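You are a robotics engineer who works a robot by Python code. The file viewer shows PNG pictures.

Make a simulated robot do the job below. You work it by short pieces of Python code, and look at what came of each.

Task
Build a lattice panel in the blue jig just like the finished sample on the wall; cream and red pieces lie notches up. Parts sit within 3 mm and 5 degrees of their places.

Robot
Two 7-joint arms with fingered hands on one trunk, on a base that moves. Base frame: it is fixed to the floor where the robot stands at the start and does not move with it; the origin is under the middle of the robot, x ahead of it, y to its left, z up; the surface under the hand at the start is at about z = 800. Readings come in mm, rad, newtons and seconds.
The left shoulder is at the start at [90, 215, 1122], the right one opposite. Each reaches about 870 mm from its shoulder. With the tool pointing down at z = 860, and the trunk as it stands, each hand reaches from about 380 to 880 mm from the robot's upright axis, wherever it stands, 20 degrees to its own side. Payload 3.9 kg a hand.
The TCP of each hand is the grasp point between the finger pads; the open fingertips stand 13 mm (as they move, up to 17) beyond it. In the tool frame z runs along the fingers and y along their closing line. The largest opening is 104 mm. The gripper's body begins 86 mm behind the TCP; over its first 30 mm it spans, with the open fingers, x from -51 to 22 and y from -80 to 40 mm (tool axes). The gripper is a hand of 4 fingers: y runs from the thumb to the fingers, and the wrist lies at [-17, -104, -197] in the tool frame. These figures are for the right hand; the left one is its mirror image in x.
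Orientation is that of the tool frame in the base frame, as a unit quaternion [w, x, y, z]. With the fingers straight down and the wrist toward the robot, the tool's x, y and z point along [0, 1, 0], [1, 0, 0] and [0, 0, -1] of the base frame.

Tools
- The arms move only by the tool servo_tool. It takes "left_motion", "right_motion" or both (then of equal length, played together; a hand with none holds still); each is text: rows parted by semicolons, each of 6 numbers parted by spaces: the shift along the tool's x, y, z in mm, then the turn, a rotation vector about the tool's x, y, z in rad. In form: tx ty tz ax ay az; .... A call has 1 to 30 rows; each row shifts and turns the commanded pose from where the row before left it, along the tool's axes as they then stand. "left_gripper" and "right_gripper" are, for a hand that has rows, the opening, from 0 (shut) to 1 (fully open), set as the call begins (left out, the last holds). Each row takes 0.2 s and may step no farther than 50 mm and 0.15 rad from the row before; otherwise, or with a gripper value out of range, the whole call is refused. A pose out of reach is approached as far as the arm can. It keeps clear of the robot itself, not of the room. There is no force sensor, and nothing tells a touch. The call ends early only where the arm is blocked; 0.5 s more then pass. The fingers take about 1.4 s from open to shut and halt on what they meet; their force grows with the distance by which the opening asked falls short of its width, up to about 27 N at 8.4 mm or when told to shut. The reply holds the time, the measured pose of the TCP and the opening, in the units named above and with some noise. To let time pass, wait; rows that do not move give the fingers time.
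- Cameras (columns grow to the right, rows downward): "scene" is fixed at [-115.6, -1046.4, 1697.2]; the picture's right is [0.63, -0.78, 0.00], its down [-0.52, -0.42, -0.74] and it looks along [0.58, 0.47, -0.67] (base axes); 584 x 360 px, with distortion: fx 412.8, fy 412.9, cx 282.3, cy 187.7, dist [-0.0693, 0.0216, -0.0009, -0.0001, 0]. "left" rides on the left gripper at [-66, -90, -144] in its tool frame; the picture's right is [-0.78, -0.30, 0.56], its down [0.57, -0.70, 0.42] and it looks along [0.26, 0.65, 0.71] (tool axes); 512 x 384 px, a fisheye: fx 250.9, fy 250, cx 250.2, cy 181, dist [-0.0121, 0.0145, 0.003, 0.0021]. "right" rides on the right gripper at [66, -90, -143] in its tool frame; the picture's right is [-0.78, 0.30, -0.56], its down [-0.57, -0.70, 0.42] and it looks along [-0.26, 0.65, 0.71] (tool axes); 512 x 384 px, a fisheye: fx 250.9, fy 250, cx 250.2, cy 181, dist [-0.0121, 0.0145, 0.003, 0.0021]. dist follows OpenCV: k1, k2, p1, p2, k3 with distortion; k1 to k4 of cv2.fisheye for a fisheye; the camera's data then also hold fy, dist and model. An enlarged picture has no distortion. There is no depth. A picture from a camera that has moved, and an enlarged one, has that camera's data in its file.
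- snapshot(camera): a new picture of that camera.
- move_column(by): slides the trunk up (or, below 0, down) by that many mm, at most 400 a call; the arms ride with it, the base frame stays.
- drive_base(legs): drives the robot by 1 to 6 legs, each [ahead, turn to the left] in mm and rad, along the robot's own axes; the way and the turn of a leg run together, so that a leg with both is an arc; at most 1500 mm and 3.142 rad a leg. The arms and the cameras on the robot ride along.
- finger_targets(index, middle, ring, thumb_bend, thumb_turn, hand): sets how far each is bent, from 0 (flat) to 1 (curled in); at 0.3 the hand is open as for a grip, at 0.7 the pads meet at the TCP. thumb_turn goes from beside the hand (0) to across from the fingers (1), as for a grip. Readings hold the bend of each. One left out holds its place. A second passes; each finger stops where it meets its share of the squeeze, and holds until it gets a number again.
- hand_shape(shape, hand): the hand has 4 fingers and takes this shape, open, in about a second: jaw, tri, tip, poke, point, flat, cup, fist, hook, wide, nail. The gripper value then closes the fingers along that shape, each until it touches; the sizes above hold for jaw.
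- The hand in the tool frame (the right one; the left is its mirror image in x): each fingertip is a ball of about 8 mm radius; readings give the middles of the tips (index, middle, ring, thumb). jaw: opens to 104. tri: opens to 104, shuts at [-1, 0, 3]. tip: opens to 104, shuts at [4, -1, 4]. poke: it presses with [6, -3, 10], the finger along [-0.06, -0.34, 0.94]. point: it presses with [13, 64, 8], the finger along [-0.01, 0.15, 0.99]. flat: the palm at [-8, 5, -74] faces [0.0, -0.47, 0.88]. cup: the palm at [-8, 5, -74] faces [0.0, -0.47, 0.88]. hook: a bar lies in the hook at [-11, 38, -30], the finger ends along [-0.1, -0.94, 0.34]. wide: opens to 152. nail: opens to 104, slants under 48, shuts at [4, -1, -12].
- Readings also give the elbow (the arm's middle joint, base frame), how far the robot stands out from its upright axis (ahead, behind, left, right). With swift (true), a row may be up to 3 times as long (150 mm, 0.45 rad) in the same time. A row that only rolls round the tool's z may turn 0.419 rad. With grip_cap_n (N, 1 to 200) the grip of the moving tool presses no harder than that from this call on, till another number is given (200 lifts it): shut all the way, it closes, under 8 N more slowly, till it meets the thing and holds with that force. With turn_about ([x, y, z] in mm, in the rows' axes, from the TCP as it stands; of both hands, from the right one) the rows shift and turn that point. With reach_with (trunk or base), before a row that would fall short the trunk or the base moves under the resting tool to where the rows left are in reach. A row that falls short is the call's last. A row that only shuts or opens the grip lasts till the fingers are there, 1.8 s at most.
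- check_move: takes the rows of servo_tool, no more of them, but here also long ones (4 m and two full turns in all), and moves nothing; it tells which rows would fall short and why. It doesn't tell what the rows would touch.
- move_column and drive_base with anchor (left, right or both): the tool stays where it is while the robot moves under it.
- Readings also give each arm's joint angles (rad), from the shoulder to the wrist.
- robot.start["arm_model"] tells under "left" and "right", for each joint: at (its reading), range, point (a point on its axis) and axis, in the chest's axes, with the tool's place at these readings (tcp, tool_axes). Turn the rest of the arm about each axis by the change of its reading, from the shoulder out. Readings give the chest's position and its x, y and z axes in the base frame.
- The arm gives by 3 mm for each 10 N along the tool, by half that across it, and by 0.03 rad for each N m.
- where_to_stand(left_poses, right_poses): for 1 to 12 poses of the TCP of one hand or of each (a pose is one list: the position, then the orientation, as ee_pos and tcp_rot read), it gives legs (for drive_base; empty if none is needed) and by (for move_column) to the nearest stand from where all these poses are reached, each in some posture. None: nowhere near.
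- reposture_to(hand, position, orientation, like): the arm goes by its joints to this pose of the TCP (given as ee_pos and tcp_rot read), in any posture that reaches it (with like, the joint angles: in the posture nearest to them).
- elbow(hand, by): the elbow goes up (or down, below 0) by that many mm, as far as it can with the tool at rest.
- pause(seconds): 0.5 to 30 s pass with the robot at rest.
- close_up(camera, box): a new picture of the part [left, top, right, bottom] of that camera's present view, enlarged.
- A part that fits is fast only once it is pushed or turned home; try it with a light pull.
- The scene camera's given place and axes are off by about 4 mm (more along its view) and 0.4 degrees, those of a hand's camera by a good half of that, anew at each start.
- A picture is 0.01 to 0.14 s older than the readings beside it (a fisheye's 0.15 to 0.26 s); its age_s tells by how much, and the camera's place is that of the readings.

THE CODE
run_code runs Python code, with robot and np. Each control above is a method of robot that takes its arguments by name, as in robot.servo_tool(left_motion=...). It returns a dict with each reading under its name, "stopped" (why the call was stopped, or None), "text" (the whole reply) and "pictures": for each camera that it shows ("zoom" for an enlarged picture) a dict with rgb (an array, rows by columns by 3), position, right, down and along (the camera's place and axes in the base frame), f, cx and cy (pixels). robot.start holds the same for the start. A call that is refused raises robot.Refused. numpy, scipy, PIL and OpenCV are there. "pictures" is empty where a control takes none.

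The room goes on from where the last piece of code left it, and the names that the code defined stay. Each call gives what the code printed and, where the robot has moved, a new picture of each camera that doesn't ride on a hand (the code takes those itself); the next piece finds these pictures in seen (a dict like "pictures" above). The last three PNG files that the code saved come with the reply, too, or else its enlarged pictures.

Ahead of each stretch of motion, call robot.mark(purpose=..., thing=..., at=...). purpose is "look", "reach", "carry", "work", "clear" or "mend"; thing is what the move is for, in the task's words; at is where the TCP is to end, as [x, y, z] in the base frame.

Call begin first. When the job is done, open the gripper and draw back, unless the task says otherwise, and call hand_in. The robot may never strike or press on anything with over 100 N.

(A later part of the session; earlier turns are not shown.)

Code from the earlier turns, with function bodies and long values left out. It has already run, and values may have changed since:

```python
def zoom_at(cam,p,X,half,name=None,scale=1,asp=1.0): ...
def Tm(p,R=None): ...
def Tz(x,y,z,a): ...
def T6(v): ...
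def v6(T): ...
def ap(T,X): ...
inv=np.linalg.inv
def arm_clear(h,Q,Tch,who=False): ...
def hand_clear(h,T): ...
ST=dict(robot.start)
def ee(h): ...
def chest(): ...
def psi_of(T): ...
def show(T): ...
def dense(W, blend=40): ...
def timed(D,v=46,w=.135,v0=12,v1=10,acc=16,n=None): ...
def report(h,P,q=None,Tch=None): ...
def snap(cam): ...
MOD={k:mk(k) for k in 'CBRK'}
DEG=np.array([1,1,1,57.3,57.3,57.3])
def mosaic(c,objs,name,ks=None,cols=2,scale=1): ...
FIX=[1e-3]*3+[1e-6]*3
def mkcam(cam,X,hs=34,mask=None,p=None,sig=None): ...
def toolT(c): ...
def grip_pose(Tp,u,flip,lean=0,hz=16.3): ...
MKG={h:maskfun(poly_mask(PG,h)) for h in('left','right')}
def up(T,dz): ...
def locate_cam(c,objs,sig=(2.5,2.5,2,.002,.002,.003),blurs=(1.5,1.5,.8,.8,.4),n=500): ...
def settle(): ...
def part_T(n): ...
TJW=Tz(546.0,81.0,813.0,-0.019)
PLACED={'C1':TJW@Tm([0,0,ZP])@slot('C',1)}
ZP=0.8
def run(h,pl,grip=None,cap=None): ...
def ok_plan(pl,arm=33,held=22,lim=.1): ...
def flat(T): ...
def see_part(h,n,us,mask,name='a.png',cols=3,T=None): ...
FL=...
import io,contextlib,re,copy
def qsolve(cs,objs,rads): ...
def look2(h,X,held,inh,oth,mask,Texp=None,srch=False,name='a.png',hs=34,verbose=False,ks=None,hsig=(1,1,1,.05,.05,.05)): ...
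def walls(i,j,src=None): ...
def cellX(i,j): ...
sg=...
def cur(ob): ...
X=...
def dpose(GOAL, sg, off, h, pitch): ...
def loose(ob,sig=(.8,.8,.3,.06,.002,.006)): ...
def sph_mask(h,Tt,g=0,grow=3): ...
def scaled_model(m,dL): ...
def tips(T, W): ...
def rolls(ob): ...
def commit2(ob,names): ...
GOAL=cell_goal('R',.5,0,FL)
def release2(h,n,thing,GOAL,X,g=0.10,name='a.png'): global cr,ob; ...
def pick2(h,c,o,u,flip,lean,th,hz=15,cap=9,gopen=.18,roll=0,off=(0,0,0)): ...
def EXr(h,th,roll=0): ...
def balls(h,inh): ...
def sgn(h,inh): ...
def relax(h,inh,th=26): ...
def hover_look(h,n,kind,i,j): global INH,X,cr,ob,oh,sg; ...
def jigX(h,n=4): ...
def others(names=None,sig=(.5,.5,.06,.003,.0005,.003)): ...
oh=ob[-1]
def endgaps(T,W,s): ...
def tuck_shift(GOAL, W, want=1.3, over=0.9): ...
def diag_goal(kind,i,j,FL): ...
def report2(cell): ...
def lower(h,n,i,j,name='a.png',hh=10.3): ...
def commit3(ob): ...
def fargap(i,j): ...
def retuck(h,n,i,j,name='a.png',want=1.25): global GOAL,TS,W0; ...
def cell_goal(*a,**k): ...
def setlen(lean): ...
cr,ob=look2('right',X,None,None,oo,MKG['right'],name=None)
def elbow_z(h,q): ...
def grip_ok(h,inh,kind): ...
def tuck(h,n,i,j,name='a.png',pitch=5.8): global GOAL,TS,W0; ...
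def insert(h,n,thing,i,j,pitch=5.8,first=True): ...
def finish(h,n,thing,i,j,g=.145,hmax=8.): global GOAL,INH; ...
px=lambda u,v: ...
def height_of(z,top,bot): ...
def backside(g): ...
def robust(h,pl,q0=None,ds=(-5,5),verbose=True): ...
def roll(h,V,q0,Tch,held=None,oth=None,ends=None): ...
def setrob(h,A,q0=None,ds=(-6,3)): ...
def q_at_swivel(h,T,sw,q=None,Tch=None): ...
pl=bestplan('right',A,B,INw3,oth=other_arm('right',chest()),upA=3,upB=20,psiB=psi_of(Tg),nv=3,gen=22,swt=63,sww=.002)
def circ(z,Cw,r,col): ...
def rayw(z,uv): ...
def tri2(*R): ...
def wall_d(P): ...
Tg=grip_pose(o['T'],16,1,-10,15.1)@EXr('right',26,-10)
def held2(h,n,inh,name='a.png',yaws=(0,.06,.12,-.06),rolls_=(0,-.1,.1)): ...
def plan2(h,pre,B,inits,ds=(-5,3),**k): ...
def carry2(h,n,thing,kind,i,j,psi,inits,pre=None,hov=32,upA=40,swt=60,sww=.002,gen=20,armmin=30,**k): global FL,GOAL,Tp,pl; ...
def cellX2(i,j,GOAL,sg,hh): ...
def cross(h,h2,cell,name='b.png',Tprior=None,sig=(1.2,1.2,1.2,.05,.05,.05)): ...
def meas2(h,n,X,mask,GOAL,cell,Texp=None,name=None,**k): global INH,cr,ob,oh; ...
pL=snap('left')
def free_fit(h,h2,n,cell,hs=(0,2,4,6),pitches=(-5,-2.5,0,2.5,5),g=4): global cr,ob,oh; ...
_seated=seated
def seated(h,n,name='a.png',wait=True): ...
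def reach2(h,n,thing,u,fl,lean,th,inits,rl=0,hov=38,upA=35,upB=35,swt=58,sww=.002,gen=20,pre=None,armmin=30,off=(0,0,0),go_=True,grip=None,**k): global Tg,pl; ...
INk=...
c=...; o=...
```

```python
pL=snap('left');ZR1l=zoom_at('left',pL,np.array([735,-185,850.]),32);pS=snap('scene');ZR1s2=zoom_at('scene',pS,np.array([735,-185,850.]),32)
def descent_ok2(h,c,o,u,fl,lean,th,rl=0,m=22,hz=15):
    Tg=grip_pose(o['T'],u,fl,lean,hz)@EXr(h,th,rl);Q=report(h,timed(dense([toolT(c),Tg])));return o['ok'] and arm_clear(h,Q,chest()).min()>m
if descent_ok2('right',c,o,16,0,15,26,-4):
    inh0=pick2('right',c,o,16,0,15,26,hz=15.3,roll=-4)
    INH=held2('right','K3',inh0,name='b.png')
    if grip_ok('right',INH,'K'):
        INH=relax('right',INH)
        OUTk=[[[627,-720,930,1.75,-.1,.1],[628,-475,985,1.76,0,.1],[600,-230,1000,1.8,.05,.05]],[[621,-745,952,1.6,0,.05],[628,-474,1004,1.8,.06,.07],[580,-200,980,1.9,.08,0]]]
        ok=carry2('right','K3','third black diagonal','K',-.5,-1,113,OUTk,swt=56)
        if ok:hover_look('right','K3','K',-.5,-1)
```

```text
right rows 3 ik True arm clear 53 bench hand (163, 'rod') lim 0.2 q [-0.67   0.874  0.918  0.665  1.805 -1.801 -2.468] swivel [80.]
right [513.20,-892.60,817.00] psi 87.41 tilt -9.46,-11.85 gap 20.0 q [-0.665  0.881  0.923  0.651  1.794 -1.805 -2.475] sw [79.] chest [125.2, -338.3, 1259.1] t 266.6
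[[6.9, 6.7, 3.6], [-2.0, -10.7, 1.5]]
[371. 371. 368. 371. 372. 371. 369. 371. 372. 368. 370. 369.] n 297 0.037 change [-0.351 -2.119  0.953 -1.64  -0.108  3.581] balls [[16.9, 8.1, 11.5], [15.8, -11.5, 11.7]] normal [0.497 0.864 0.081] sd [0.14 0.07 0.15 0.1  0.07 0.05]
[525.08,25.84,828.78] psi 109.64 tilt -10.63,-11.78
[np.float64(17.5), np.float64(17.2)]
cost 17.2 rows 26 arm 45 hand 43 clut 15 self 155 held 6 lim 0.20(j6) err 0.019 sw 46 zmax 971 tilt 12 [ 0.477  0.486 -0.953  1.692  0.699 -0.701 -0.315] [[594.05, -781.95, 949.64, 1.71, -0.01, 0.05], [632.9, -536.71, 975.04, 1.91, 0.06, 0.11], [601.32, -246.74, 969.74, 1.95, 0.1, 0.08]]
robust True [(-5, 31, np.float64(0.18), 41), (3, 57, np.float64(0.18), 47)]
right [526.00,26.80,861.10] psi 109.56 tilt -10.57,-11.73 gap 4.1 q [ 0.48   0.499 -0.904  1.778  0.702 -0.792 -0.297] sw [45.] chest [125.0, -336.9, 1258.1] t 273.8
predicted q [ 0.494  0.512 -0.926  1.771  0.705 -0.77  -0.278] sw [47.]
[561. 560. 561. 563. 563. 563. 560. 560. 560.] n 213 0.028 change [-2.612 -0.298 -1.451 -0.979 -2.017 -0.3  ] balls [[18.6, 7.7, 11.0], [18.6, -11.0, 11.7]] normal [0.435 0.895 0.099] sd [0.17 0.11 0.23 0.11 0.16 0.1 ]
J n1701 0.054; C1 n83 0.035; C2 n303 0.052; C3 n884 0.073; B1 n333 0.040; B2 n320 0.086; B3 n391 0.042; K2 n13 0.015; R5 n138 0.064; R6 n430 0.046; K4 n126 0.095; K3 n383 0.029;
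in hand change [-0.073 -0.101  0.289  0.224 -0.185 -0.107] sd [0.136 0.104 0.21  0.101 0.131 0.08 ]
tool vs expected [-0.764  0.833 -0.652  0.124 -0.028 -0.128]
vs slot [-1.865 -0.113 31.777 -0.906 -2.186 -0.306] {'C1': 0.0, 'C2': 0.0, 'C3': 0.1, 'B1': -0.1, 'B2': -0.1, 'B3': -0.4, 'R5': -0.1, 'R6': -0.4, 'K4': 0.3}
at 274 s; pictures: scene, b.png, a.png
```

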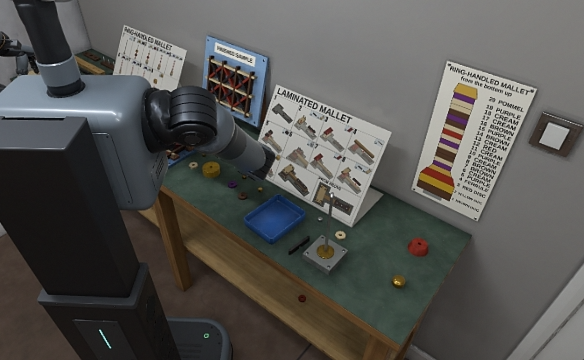

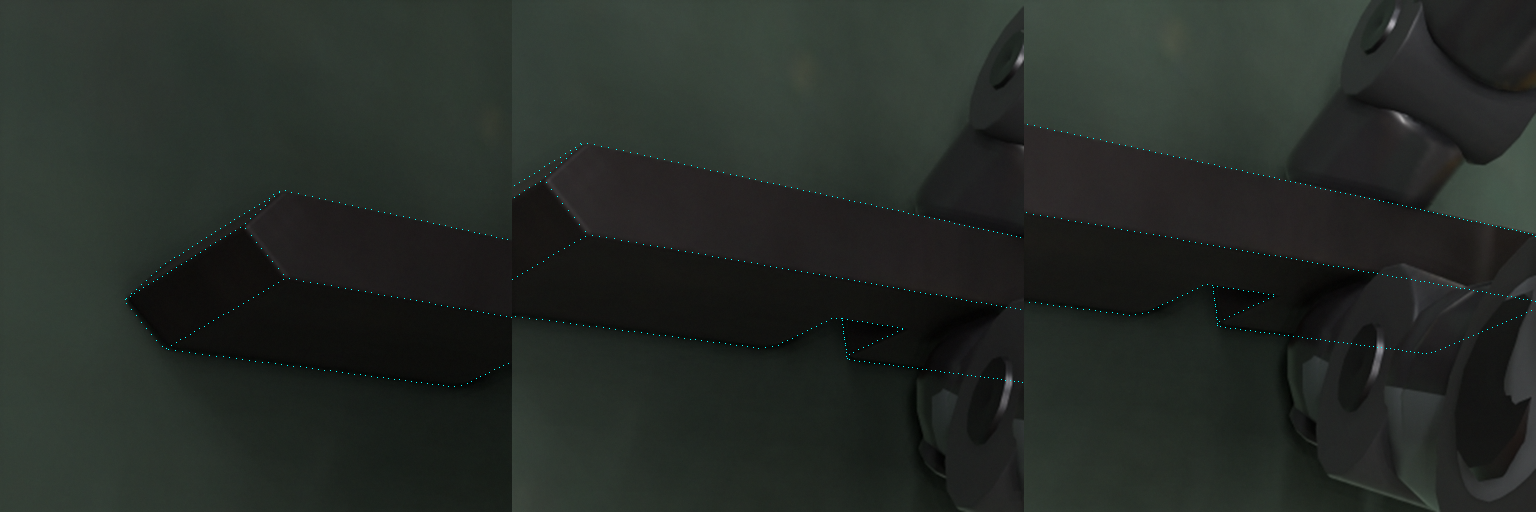

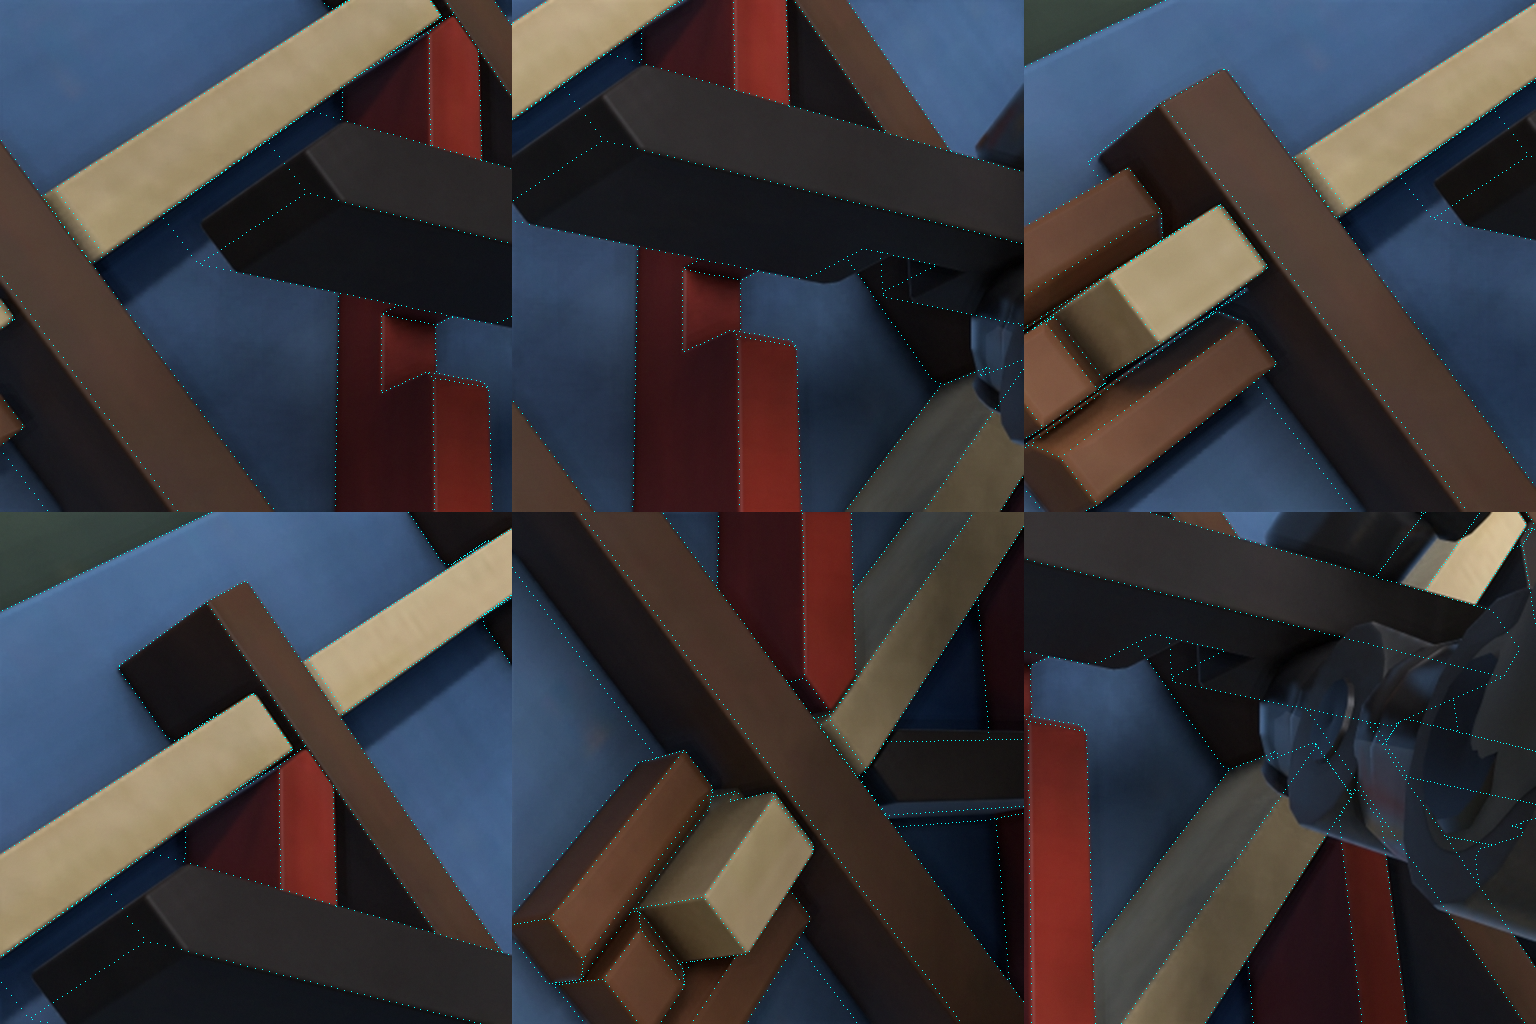

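```python
def multifit(c,ob,k,starts,sig,rads=(1.,.7,.5,.35,.25)):
    R=[]
    for T in starts:
        o_=dict(name=ob[k]['name'],m=ob[k]['m'],T=T.copy(),sig=list(sig));a=[dict(q,sig=FIX,T0=q['T']) if m!=k%len(ob) else o_ for m,q in enumerate(ob)];qsolve([dict(c,sig=FIX,T0=c['T'])],a,rads);R.append((o_['n']/(1+(o_['med']/.06)**2),o_))
    R.sort(key=lambda r:-r[0]);print(ob[k]['name'],[(r[1]['n'],r[1]['med']) for r in R[:5]]);return R[0][1]
oh=ob[-1]=multifit(cr,ob,-1,[oh['T']@Tm([du,0,0]) for du in np.arange(-2,7,1.)],[3,3,3,.1,.1,.1]);print(v6(inv(GOAL)@oh['T'])*DEG,balls('right',inv(toolT(cr))@oh['T']))
for nm in('B3','K4','C3','B2'):
    k=[q['name'] for q in ob].index(nm);ob[k]=multifit(cr,ob,k,[PLACED[nm]@T6([0,dy,0,r_,0,0]) for dy in(-1.2,-.6,0,.6,1.2) for r_ in(-.07,0,.07)],[1,1,.3,.08,.003,.01]);L=inv(TJW)@ob[k]['T'];print(L[:3,3].round(2),'top shift',(L[:3,2]*17.4).round(2))
mosaic(cr,ob,'a.png',cols=3,ks=range(6))
```

```text
K3 [(385, 0.028), (386, 0.029), (385, 0.03), (472, 0.044), (489, 0.049)]
[-1.841 -0.039 31.574 -1.014 -2.008 -0.238] [[18.6, 7.8, 10.9], [18.7, -10.9, 11.6]]
B3 [(417, 0.025), (415, 0.025), (411, 0.059), (306, 0.048), (317, 0.052)]
[  -0.03 -100.94    0.89] top shift [-0.03 -1.73 17.31]
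K4 [(169, 0.057), (169, 0.059), (168, 0.059), (158, 0.056), (158, 0.057)]
[ 33.43 -68.     1.14] top shift [-0.02  0.01 17.4 ]
C3 [(1255, 0.052), (1255, 0.052), (1255, 0.053), (1247, 0.055), (1244, 0.055)]
[-68.69  -0.99   1.13] top shift [ 0.39  0.06 17.4 ]
B2 [(320, 0.045), (319, 0.069), (319, 0.07), (319, 0.07), (318, 0.07)]
[-0.24 33.32  0.79] top shift [-0.02  0.96 17.37]
at 274 s; pictures: a.png
```

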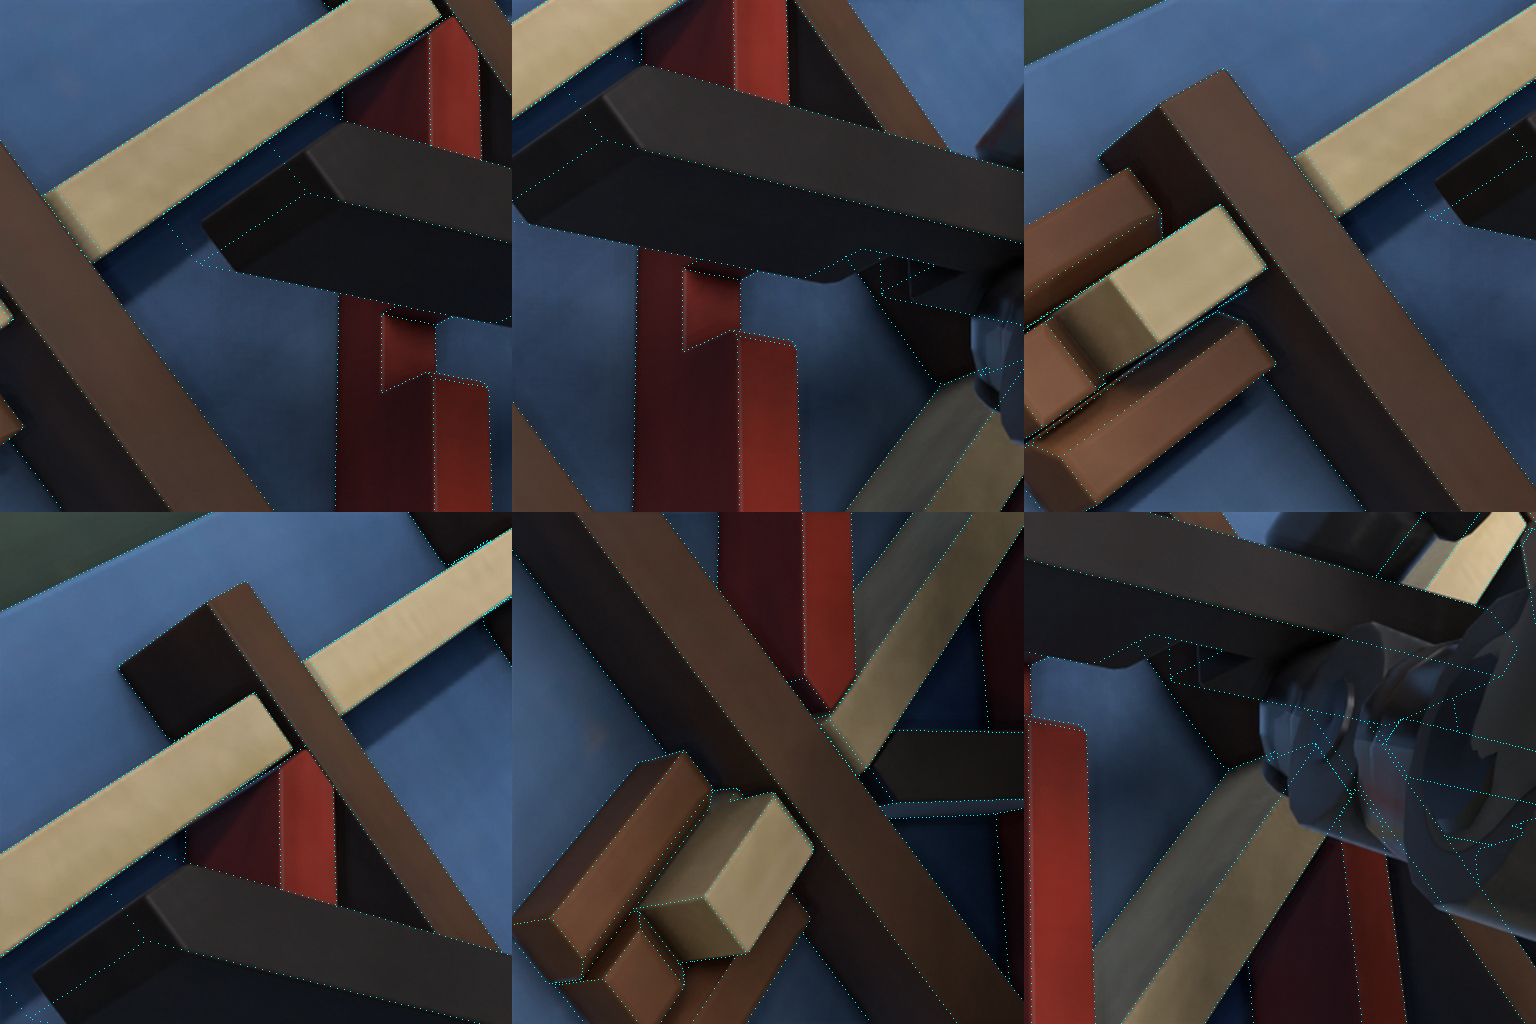

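```python
def fscore(o_): return o_['n']*(1-4*max(0,o_['med']-.035))
def multifit(c,ob,k,starts,sig,rads=(1.,.7,.5,.35,.25),verbose=True):
    R=[]
    for T in starts:
        o_=dict(name=ob[k]['name'],m=ob[k]['m'],T=T.copy(),sig=list(sig));a=[dict(q,sig=FIX,T0=q['T']) if m!=k%len(ob) else o_ for m,q in enumerate(ob)];qsolve([dict(c,sig=FIX,T0=c['T'])],a,rads);R.append((fscore(o_),o_))
    R.sort(key=lambda r:-r[0])
    if verbose:print(ob[k]['name'],[(r[1]['n'],r[1]['med']) for r in R[:5]])
    return R[0][1]
oh=ob[-1]=multifit(cr,ob,-1,[oh['T']@Tm([du,0,dz]) for du in np.arange(2,7,.7) for dz in(-.7,0,.7)],[3,3,3,.1,.1,.1]);INH=inv(toolT(cr))@oh['T'];print(v6(inv(GOAL)@oh['T'])*DEG,balls('right',INH))
for nm in('C2','B1','R6','R5'):
    k=[q['name'] for q in ob].index(nm);ob[k]=multifit(cr,ob,k,[PLACED[nm]@T6([dx,dy,0,0,0,0]) for dy in(-.6,0,.6) for dx in(-.6,0,.6)],[1,1,.2,.05,.003,.01])
for o_ in ob[1:-1]:L=inv(TJW)@o_['T'];print(o_['name'],o_['n'],o_['med'],L[:3,3].round(2),'top shift',(L[:2,2]*17.4).round(2))
mosaic(cr,ob,'a.png',cols=3,ks=range(6));pL=snap('left');zoom_at('left',pL,ap(TJW,[-40,-60,9]),30,'b.png',2);
```

```text
K3 [(499, 0.044), (497, 0.045), (492, 0.046), (519, 0.061), (478, 0.043)]
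[ 2.153  0.039 31.475 -1.172 -2.376 -0.392] [[14.7, 7.7, 11.1], [14.8, -11.0, 11.7]]
C2 [(302, 0.052), (302, 0.052), (301, 0.052), (302, 0.053), (302, 0.053)]
B1 [(333, 0.037), (333, 0.037), (333, 0.037), (333, 0.038), (333, 0.038)]
R6 [(488, 0.053), (472, 0.057), (454, 0.052), (454, 0.053), (427, 0.051)]
R5 [(130, 0.06), (131, 0.063), (131, 0.065), (131, 0.065), (131, 0.068)]
C1 83 0.035 [68.35 -0.49  0.81] top shift [0.01 0.  ]
C2 302 0.052 [-0.54 -0.55  0.91] top shift [-0.01 -0.02]
C3 1255 0.052 [-68.69  -0.99   1.13] top shift [0.39 0.06]
B1 333 0.037 [ -0.05 -34.19   0.88] top shift [-0.02  0.09]
B2 320 0.045 [-0.24 33.32  0.79] top shift [-0.02  0.96]
B3 417 0.025 [  -0.03 -100.94    0.89] top shift [-0.03 -1.73]
R4 0 9 [33.23 -0.32  0.8 ] top shift [0. 0.]
K2 13 0.015 [34.04 -0.43  0.81] top shift [-0.01 -0.01]
R5 130 0.06 [ 33.6  -67.66   0.91] top shift [-0.06 -0.02]
R6 488 0.053 [-34.06 -67.2    0.59] top shift [0.06 0.14]
K4 169 0.057 [ 33.43 -68.     1.14] top shift [-0.02  0.01]
at 274 s; pictures: a.png, b.png
```

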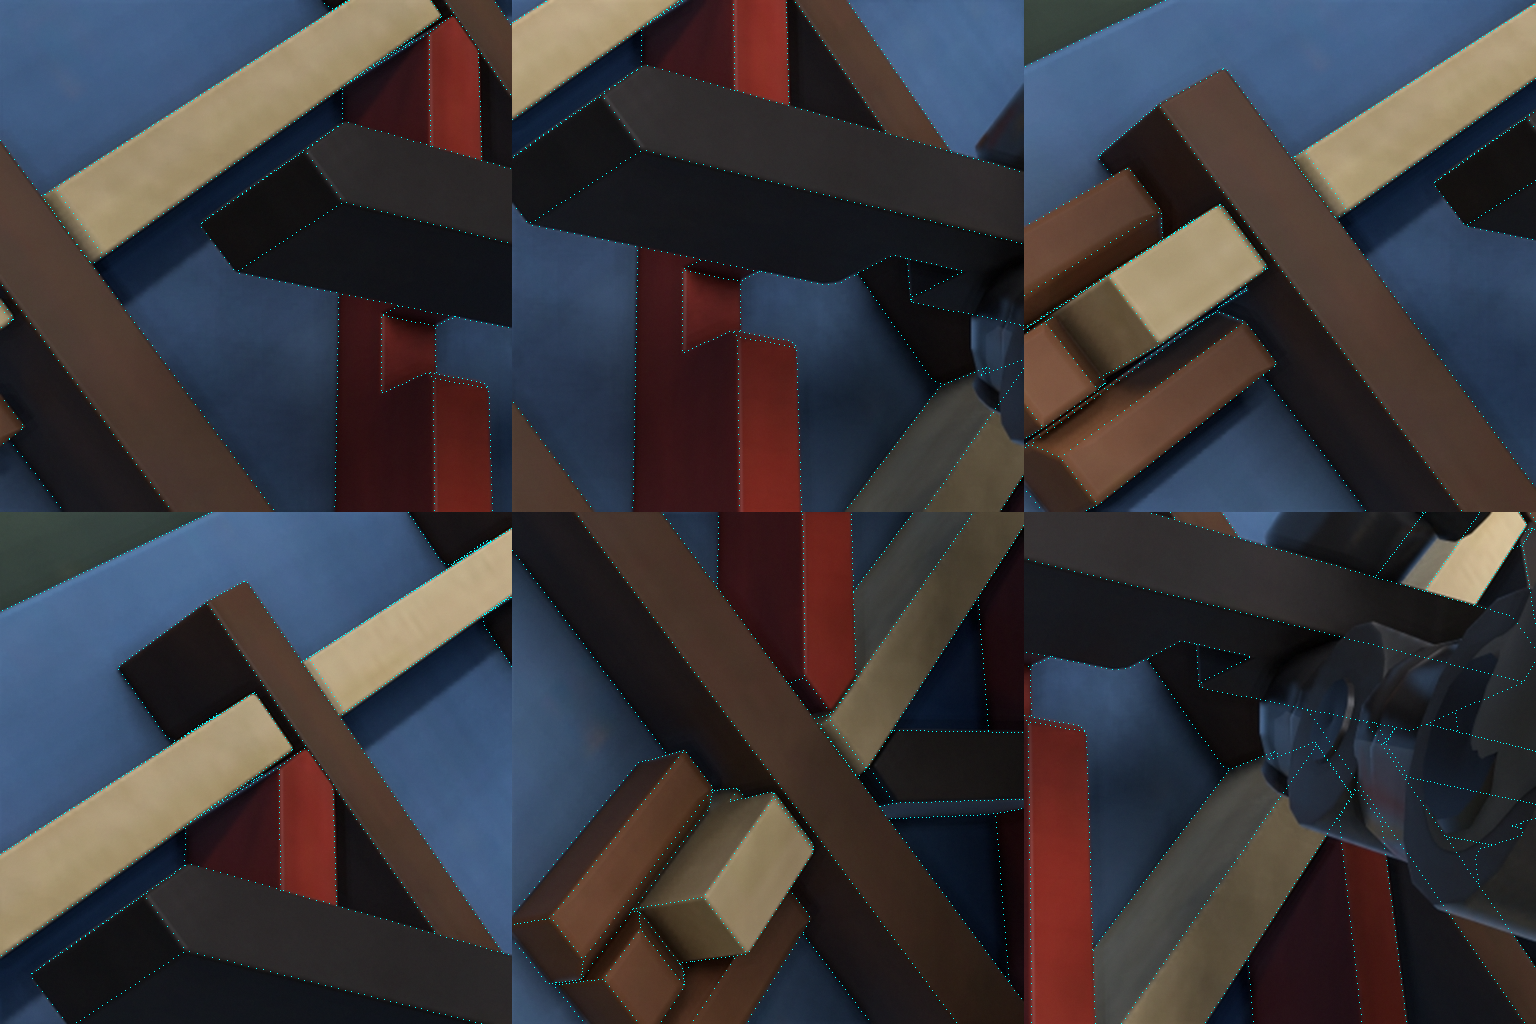

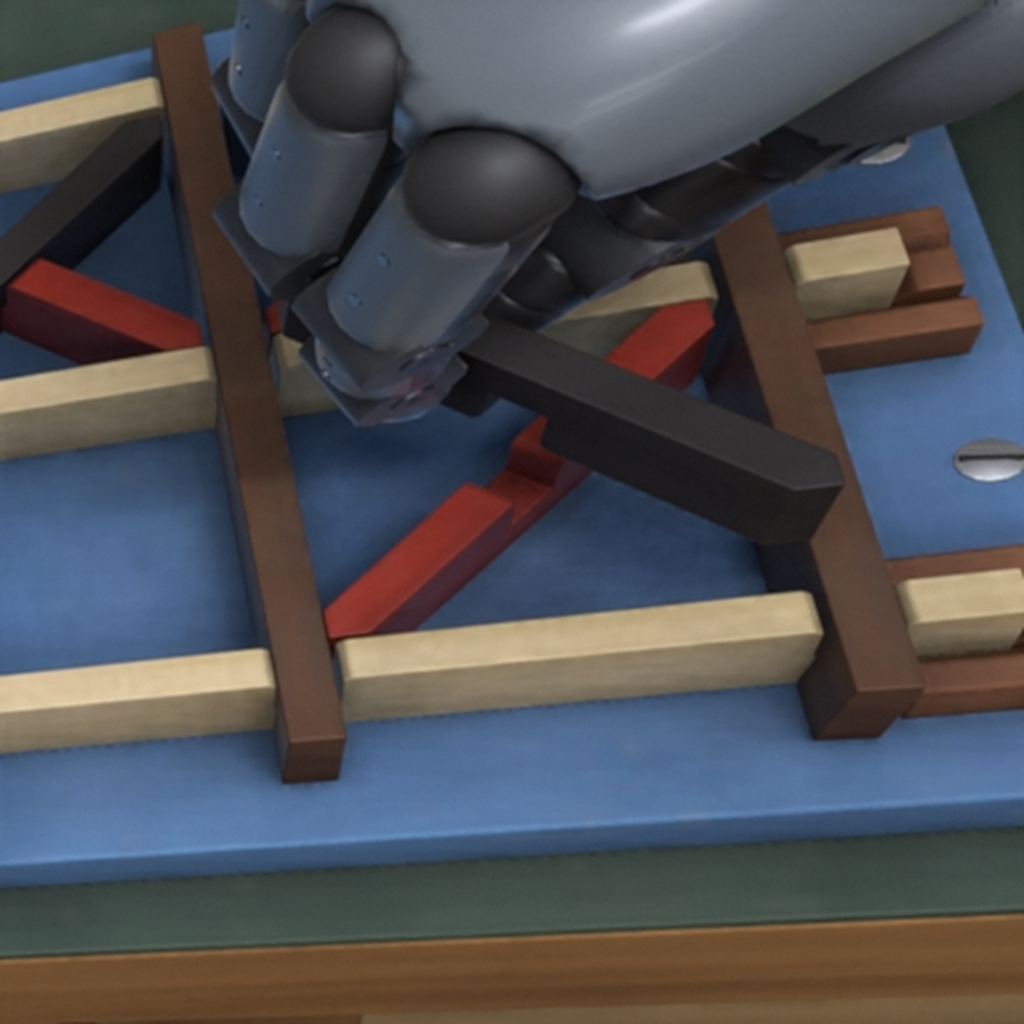

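```python
import inspect
J=inv(TJW)
for n,T in PLACED.items():print(n,(v6(J@T)*DEG).round(2))
print([(o_['name'],(v6(J@o_['T'])*DEG).round(2).tolist(),o_['n'],round(o_['med'],3)) for o_ in ob])
print('sg',sg,'FL',FL,'GOAL',v6(J@GOAL)*DEG, 'long end',ap(J@GOAL,[sg*41.7,0,0]),'tcp',ap(J,ee('right')[:3,3]))
```

```text
C1 [67.95 -0.27  0.8   0.    0.   89.96]
C2 [ -0.45  -0.64   0.8    0.     0.   -89.95]
C3 [-68.12  -0.62   0.8   -0.    -0.   -90.04]
B1 [  0.11 -34.19   0.8    0.     0.     0.  ]
B2 [-0.05 33.64  0.8   0.    0.    0.02]
B3 [   0.04 -102.96    0.8    -0.     -0.   -180.  ]
R4 [33.23 -0.32  0.8   0.    0.   44.25]
K2 [ 33.81  -0.55   0.8    0.     0.   -45.4 ]
R5 [ 33.75 -68.18   0.8    0.     0.   134.76]
R6 [-33.65 -68.31   0.8    0.     0.   -45.52]
K4 [  33.47  -69.01    0.8    -0.     -0.   -135.31]
[('J', [0.0, -0.0, -0.0, 0.0, 0.0, -0.0], 1701, 0.054), ('C1', [68.35, -0.49, 0.81, 0.03, 0.04, 90.07], 83, 0.035), ('C2', [-0.54, -0.55, 0.91, 0.09, 0.02, -89.91], 302, 0.052), ('C3', [-68.69, -0.99, 1.13, -1.16, 0.87, -90.02], 1255, 0.052), ('B1', [-0.05, -34.19, 0.88, -0.3, -0.08, -0.02], 333, 0.037), ('B2', [-0.24, 33.32, 0.79, -3.15, -0.06, -0.07], 320, 0.045), ('B3', [-0.03, -100.94, 0.89, -0.15, -8.96, 179.73], 417, 0.025), ('R4', [33.23, -0.32, 0.8, 0.0, 0.0, 44.25], 0, 9), ('K2', [34.04, -0.43, 0.81, 0.03, -0.02, -45.27], 13, 0.015), ('R5', [33.6, -67.66, 0.91, -0.19, -0.16, 136.08], 130, 0.06), ('R6', [-34.06, -67.2, 0.59, -0.5, 0.03, -44.55], 488, 0.053), ('K4', [33.43, -68.0, 1.14, 0.07, -0.07, -136.27], 169, 0.057), ('K3', [-32.51, -66.45, 32.27, -0.18, -2.71, 44.6], 499, 0.044)]
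sg 1.0 FL 0 GOAL [-34.    -68.      0.8     0.      0.     45.003] long end [ -4.514 -38.514   0.8  ] tcp [-18.869 -54.468  48.   ]
at 274 s; pictures: none, as the robot has not moved
```

```python
def flat(T):
    L=inv(TJW)@T;c=ap(L,[0,0,8.7]);return TJW@Tz(c[0],c[1],ZP,np.arctan2(L[1,0],L[0,0]))
TILT={'B3':[o_ for o_ in ob if o_['name']=='B3'][0]['T'].copy()}
def others(names=None,sig=(.5,.5,.06,.003,.0005,.003)):
    return [dict(name=n,m=MOD[n[0]],T=(TILT[n] if n in TILT else T).copy(),sig=[.5,.5,.2,.05,.001,.003] if n in TILT else (list(sig) if n[0] in 'CB' else [.6,.6,.1,.005,.002,.012])) for n,T in PLACED.items() if names is None or n in names]
robot.mark(purpose='carry',thing='third black diagonal',at=[float(v) for v in (up(GOAL,7)@inv(INH))[:3,3]])
okk=insert('right','K3','third black diagonal',-.5,-1);print(okk)
print([(o_['name'],(v6(J@o_['T'])*DEG).round(2).tolist(),o_['n'],round(o_['med'],3)) for o_ in ob]);print(rolls(ob))
```

```text
red notch vs cell centre [0.9  0.24]
[0.63 0.63 0.41 0.41] [({'C3': -0.14, 'B3': -0.58}, 13.9), ({'C2': 1.45, 'B1': 1.44}, 21.9)]
right [520.60,23.20,847.90] psi 110.65 tilt -13.39,-14.50 gap 4.1 q [ 0.421  0.503 -0.915  1.778  0.646 -0.696 -0.328] sw [44.] chest [125.0, -336.8, 1258.1] t 275.5
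J n1492 0.042; C1 n68 0.040; C2 n237 0.053; C3 n1178 0.066; B1 n378 0.047; B2 n343 0.046; B3 n372 0.025; K2 n12 0.029; R5 n109 0.055; R6 n447 0.053; K4 n179 0.043; K3 n407 0.078;
in hand change [-0.697 -0.583  1.015  0.367 -0.129  0.021] sd [0.201 0.109 0.232 0.126 0.112 0.093]
tool vs expected [ 0.426  0.315  0.739 -0.33   0.009  0.183]
[494. 487. 499. 482. 550.] n 199 0.06 vs prior [-0.972 -0.696  1.334  0.473  0.221  0.48 ] tips [[7.6, 5.6, 4.6], [-0.7, -11.0, 2.1]]
J n1494 0.041; C1 n68 0.038; C2 n234 0.052; C3 n1175 0.065; B1 n322 0.036; B2 n343 0.045; B3 n372 0.025; K2 n12 0.025; R5 n111 0.052; R6 n437 0.042; K4 n166 0.061; K3 n401 0.080;
in hand change [-0.023 -0.052  0.024 -0.032 -0.205 -0.35 ] sd [0.198 0.106 0.228 0.122 0.11  0.091]
part vs goal [-2.749 -0.375 18.593  0.779 -5.901  0.044] gaps {'C2': 2.24, 'C3': -0.09, 'B1': 2.21, 'B3': -0.88}
[({'C3': -0.8, 'B3': -1.42}, 14.3), ({'C2': 2.18, 'B1': 2.28}, 22.4)] red [[0.45, -3.11, 18.59]]
far gaps [2.21 2.24]
STOP after tuck
False
[('J', [0.0, -0.0, -0.0, 0.0, -0.0, -0.0], 1494, 0.041), ('C1', [68.07, -0.49, 0.81, -0.01, 0.0, 89.98], 68, 0.038), ('C2', [-0.44, -0.64, 0.81, -0.07, 0.08, -89.98], 234, 0.052), ('C3', [-68.95, -0.64, 0.93, 0.4, -0.42, -90.02], 1175, 0.065), ('B1', [-0.29, -34.23, 0.83, -0.18, 0.01, 0.08], 322, 0.036), ('B2', [-0.24, 33.48, 0.83, -0.1, 0.01, 0.08], 343, 0.045), ('B3', [-0.34, -101.32, 0.96, 0.16, 6.73, -179.83], 372, 0.025), ('R4', [33.23, -0.32, 0.8, 0.0, 0.0, 44.25], 0, 9), ('K2', [34.54, -0.62, 0.82, -0.03, -0.0, -45.02], 12, 0.025), ('R5', [33.63, -67.6, 0.82, -0.12, -0.18, 136.15], 111, 0.052), ('R6', [-34.28, -67.31, 0.88, -0.2, 0.23, -44.29], 437, 0.042), ('K4', [33.35, -68.01, 0.9, 0.31, 0.03, -136.17], 166, 0.061), ('K3', [-35.9, -69.67, 19.39, 3.06, -5.29, 45.0], 401, 0.08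)]
{'C1': -0.0, 'C2': -0.1, 'C3': 0.5, 'B1': -0.2, 'B2': -0.1, 'B3': -4.3, 'R5': -0.2, 'R6': -0.3, 'K4': 0.1}
at 276 s; pictures: scene, a.png
```

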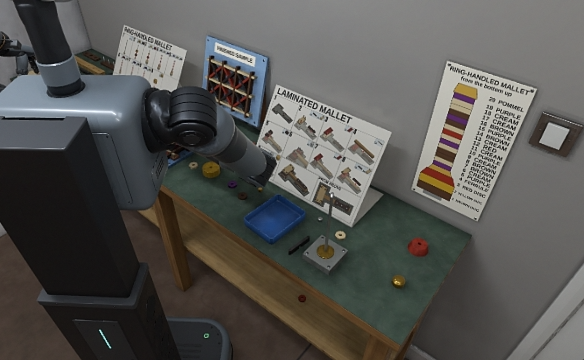

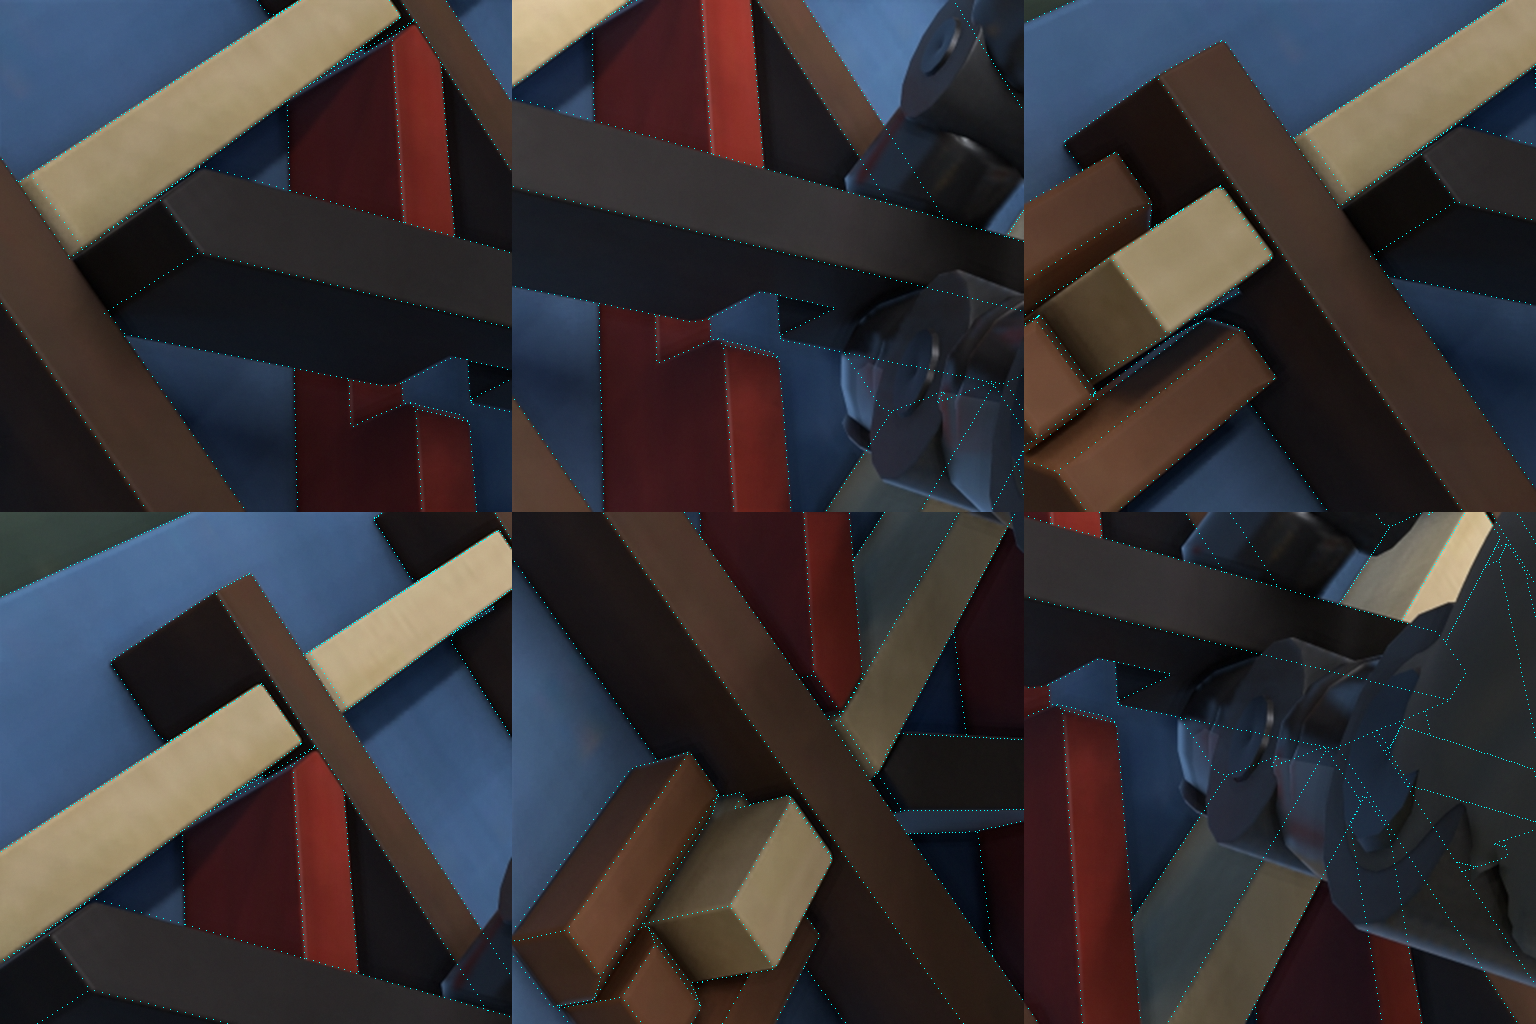

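```python
TILT['B3']=[o_ for o_ in ob if o_['name']=='B3'][0]['T'].copy()
print(v6(inv(GOAL)@TS)*DEG)
lower('right','K3',-.5,-1,hh=10.3);print(v6(inv(GOAL)@oh['T'])*DEG,oh['med'])
print([(o_['name'],(v6(J@o_['T'])*DEG).round(2).tolist(),o_['n'],round(o_['med'],3)) for o_ in ob]);print(rolls(ob))
```

```text
[-1.646 -0.295  0.     0.     0.     0.   ]
right [524.40,26.20,839.60] psi 109.49 tilt -10.17,-9.32 gap 4.1 q [ 0.494  0.485 -0.92   1.705  0.771 -0.761 -0.335] sw [46.] chest [124.9, -336.8, 1258.1] t 277.3
J n1491 0.057; C1 n87 0.035; C2 n209 0.051; C3 n1200 0.056; B1 n295 0.046; B2 n237 0.061; B3 n336 0.021; K2 n8 0.259; R5 n93 0.057; R6 n388 0.041; K4 n156 0.046; K3 n334 0.040;
in hand change [ 0.205  0.38  -0.283 -0.057  0.371 -0.617] sd [0.173 0.096 0.199 0.113 0.095 0.083]
tool vs expected [-1.245 -0.331 -0.589  0.042  0.018 -0.06 ]
part vs goal [ 1.037 -0.54  10.738 -0.101  0.399 -0.562] gaps {'C2': -0.27, 'C3': 1.68, 'B1': -0.12, 'B3': 1.63}
[({'C3': 1.74, 'B3': 1.49}, 11.0), ({'C2': -1.08, 'B1': -0.23}, 10.4)] red [[0.64, 0.67, 10.74]]
finger room [(3, -2.9, [-4.3, 0.6, 1.4, -2.3]), (5, -1.5, [-2.3, 2.6, 1.4, -1.1]), (7, 0.1, [-0.4, 4.6, 1.4, 0.3]), (9, 1.2, [1.6, 6.6, 1.4, 1.9])]
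[ 1.037 -0.54  10.738 -0.101  0.399 -0.562] 0.04
[('J', [-0.0, -0.0, -0.0, 0.0, 0.0, -0.0], 1491, 0.057), ('C1', [68.18, -0.44, 0.82, 0.01, 0.02, 89.99], 87, 0.035), ('C2', [0.22, -0.43, 0.81, -0.03, 0.04, -89.89], 209, 0.051), ('C3', [-68.29, -0.59, 0.86, 0.13, -0.19, -90.09], 1200, 0.056), ('B1', [-0.18, -34.1, 0.89, -0.15, -0.02, 0.03], 295, 0.046), ('B2', [-0.13, 33.52, 0.9, -0.07, 0.01, 0.08], 237, 0.061), ('B3', [-0.11, -101.99, 0.68, -0.17, 0.54, 179.96], 336, 0.021), ('R4', [33.23, -0.32, 0.8, 0.0, 0.0, 44.25], 0, 9), ('K2', [34.52, -0.99, 0.8, -0.02, 0.01, -45.3], 8, 0.259), ('R5', [34.03, -67.61, 0.85, -0.01, 0.02, 135.69], 93, 0.057), ('R6', [-33.86, -67.38, 0.58, -0.32, -0.15, -44.94], 388, 0.041), ('K4', [34.32, -67.34, 0.82, -0.27, -0.14, -135.72], 156, 0.046), ('K3', [-33.1, -67.11, 11.54, -0.25, 0.34, 44.43], 334, 0.04)]
{'C1': 0.0, 'C2': -0.0, 'C3': 0.2, 'B1': -0.1, 'B2': -0.1, 'B3': 0.3, 'R5': 0.0, 'R6': -0.2, 'K4': 0.0}
at 278 s; pictures: scene, a.png
```

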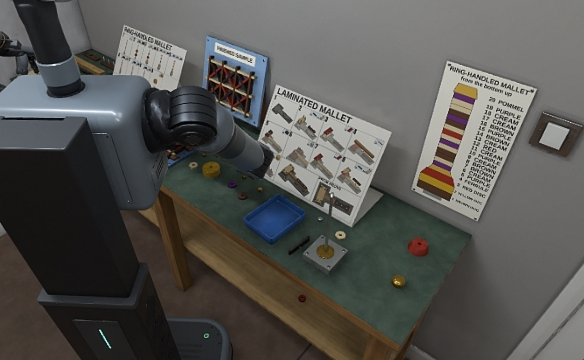

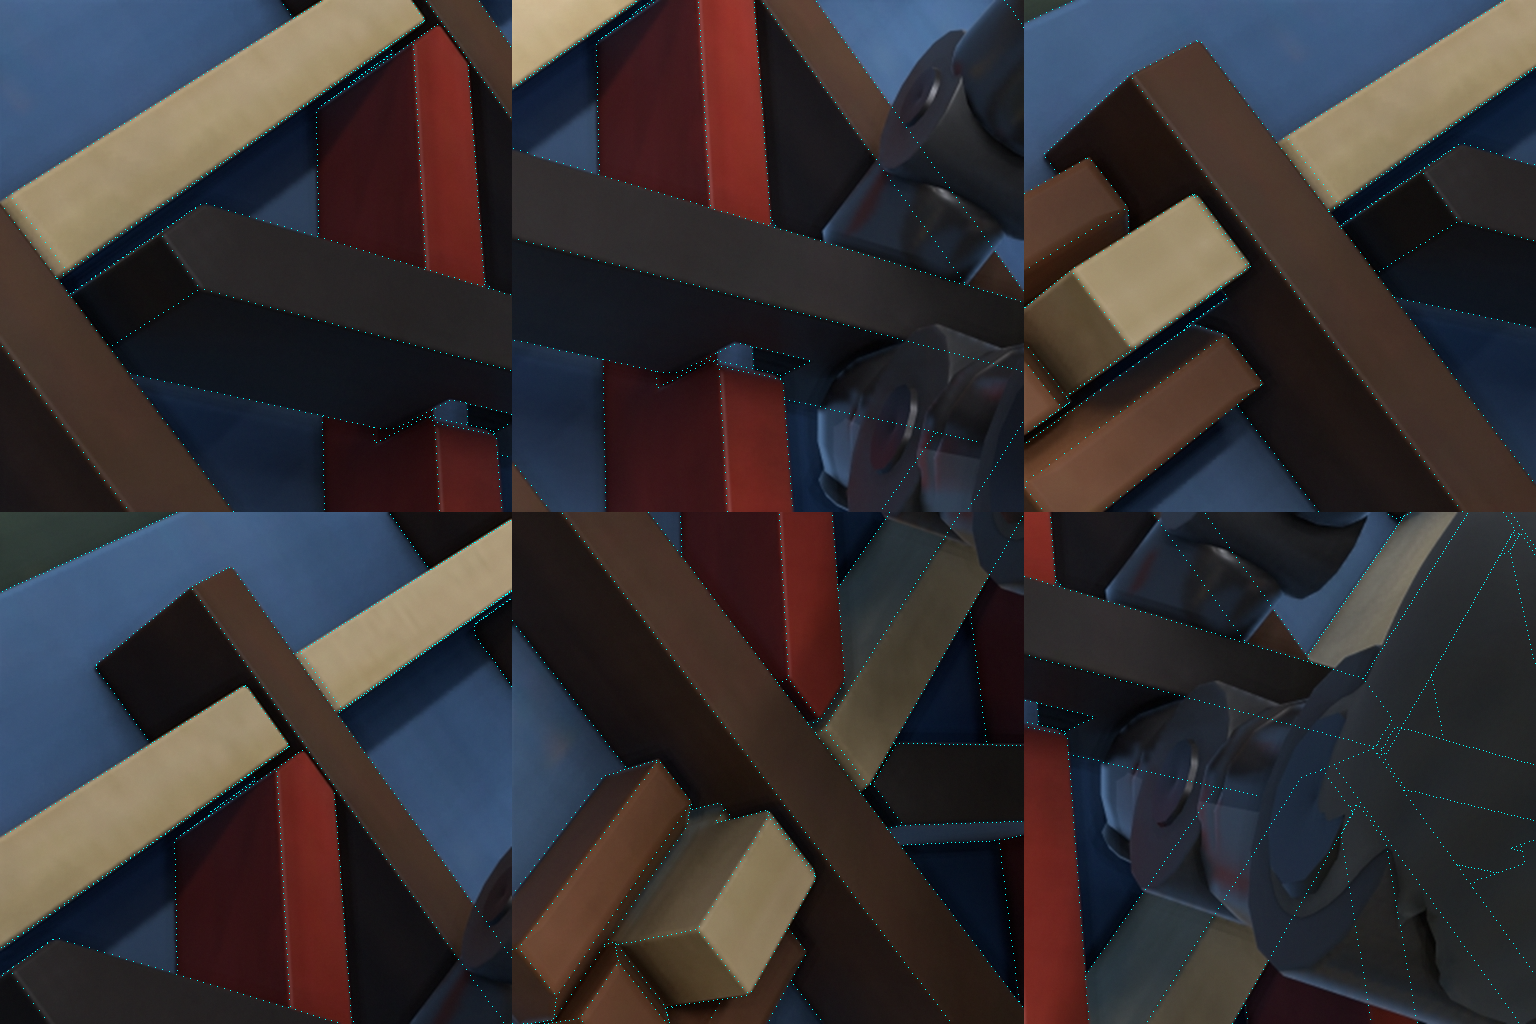

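```python
TILT={}
commit2(ob,['B3','C2','C3','B1','R6'])
okk=finish('right','K3','third black diagonal',-.5,-1,g=.14,hmax=7.5);print(okk)
print([(o_['name'],(v6(J@o_['T'])*DEG).round(2).tolist(),o_['n'],round(o_['med'],3)) for o_ in ob]);print(rolls(ob))
```

```text
red notch vs cell centre [0.61 0.31]
release height 7.5 [-2.6  0.7  5.3 15.9 26.2  0.8  0.5  6.5]
right [522.60,26.80,835.50] psi 110.16 tilt -10.42,-9.67 gap 4.1 q [ 0.489  0.487 -0.927  1.705  0.768 -0.747 -0.347] sw [46.] chest [125.1, -336.8, 1258.1] t 278.4
J n1399 0.055; C1 n91 0.035; C2 n216 0.071; C3 n1147 0.058; B1 n224 0.035; B2 n238 0.051; B3 n320 0.028; K2 n11 0.104; R5 n88 0.063; R6 n395 0.097; K4 n161 0.045; K3 n184 0.026;
K3 n 187 0.027 vs goal [-0.748 -0.224  0.23  -1.469  0.206 -0.166] {'C1': -0.1, 'C2': -0.1, 'C3': 0.5, 'B1': -0.2, 'B2': -0.2, 'B3': 0.2, 'R5': -0.2, 'R6': -0.1, 'K4': 0.2, 'K3': -1.5} [[8.1, 13.0, 3.9], [0.1, -15.2, 2.7]]
C1 [67.95 -0.27] 89.95; C2 [0.14 0.34] -90.0; C3 [-68.36  -0.75] -90.09; B1 [ -0.44 -33.2 ] -0.08; B2 [-0.18 33.78] 0.18; B3 [  -0.19 -101.99] 179.84; R4 [33.23 -0.32] 44.25; K2 [33.81 -0.55] -45.4; R5 [ 33.75 -68.18] 134.75; R6 [-34.48 -67.76] -43.7; K4 [ 33.83 -67.78] -135.56; K3 [-34.63 -67.8 ] 44.91; 
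True
[('J', [0.0, -0.0, -0.0, -0.0, -0.0, -0.0], 1388, 0.053), ('C1', [68.0, 0.22, 0.82, -0.06, -0.05, 89.96], 91, 0.034), ('C2', [0.12, 0.34, 0.81, -0.09, 0.09, -90.01], 218, 0.073), ('C3', [-68.29, -0.74, 1.01, 0.42, -0.26, -90.09], 1141, 0.056), ('B1', [-0.44, -33.23, 0.86, -0.22, 0.0, -0.08], 228, 0.033), ('B2', [-0.18, 33.75, 0.87, -0.16, 0.01, 0.18], 238, 0.053), ('B3', [-0.19, -102.03, 0.76, -0.01, 0.33, 179.85], 320, 0.028), ('R4', [33.23, -0.32, 0.8, 0.0, 0.0, 44.25], 0, 9), ('K2', [34.47, -0.94, 0.8, -0.01, 0.01, -45.35], 9, 0.098), ('R5', [34.01, -67.52, 0.83, -0.17, -0.24, 135.65], 88, 0.062), ('R6', [-34.42, -67.71, 0.88, 0.46, -0.26, -43.7], 462, 0.072), ('K4', [33.86, -67.79, 0.9, 0.22, -0.2, -135.57], 160, 0.044), ('K3', [-34.6, -67.85, 0.77, -0.4, -0.06, 44.92], 175, 0.04)]
{'C1': -0.1, 'C2': -0.1, 'C3': 0.4, 'B1': -0.2, 'B2': -0.2, 'B3': 0.2, 'R5': -0.2, 'R6': 0.5, 'K4': 0.2, 'K3': -0.4}
at 280 s; pictures: scene, a.png
```

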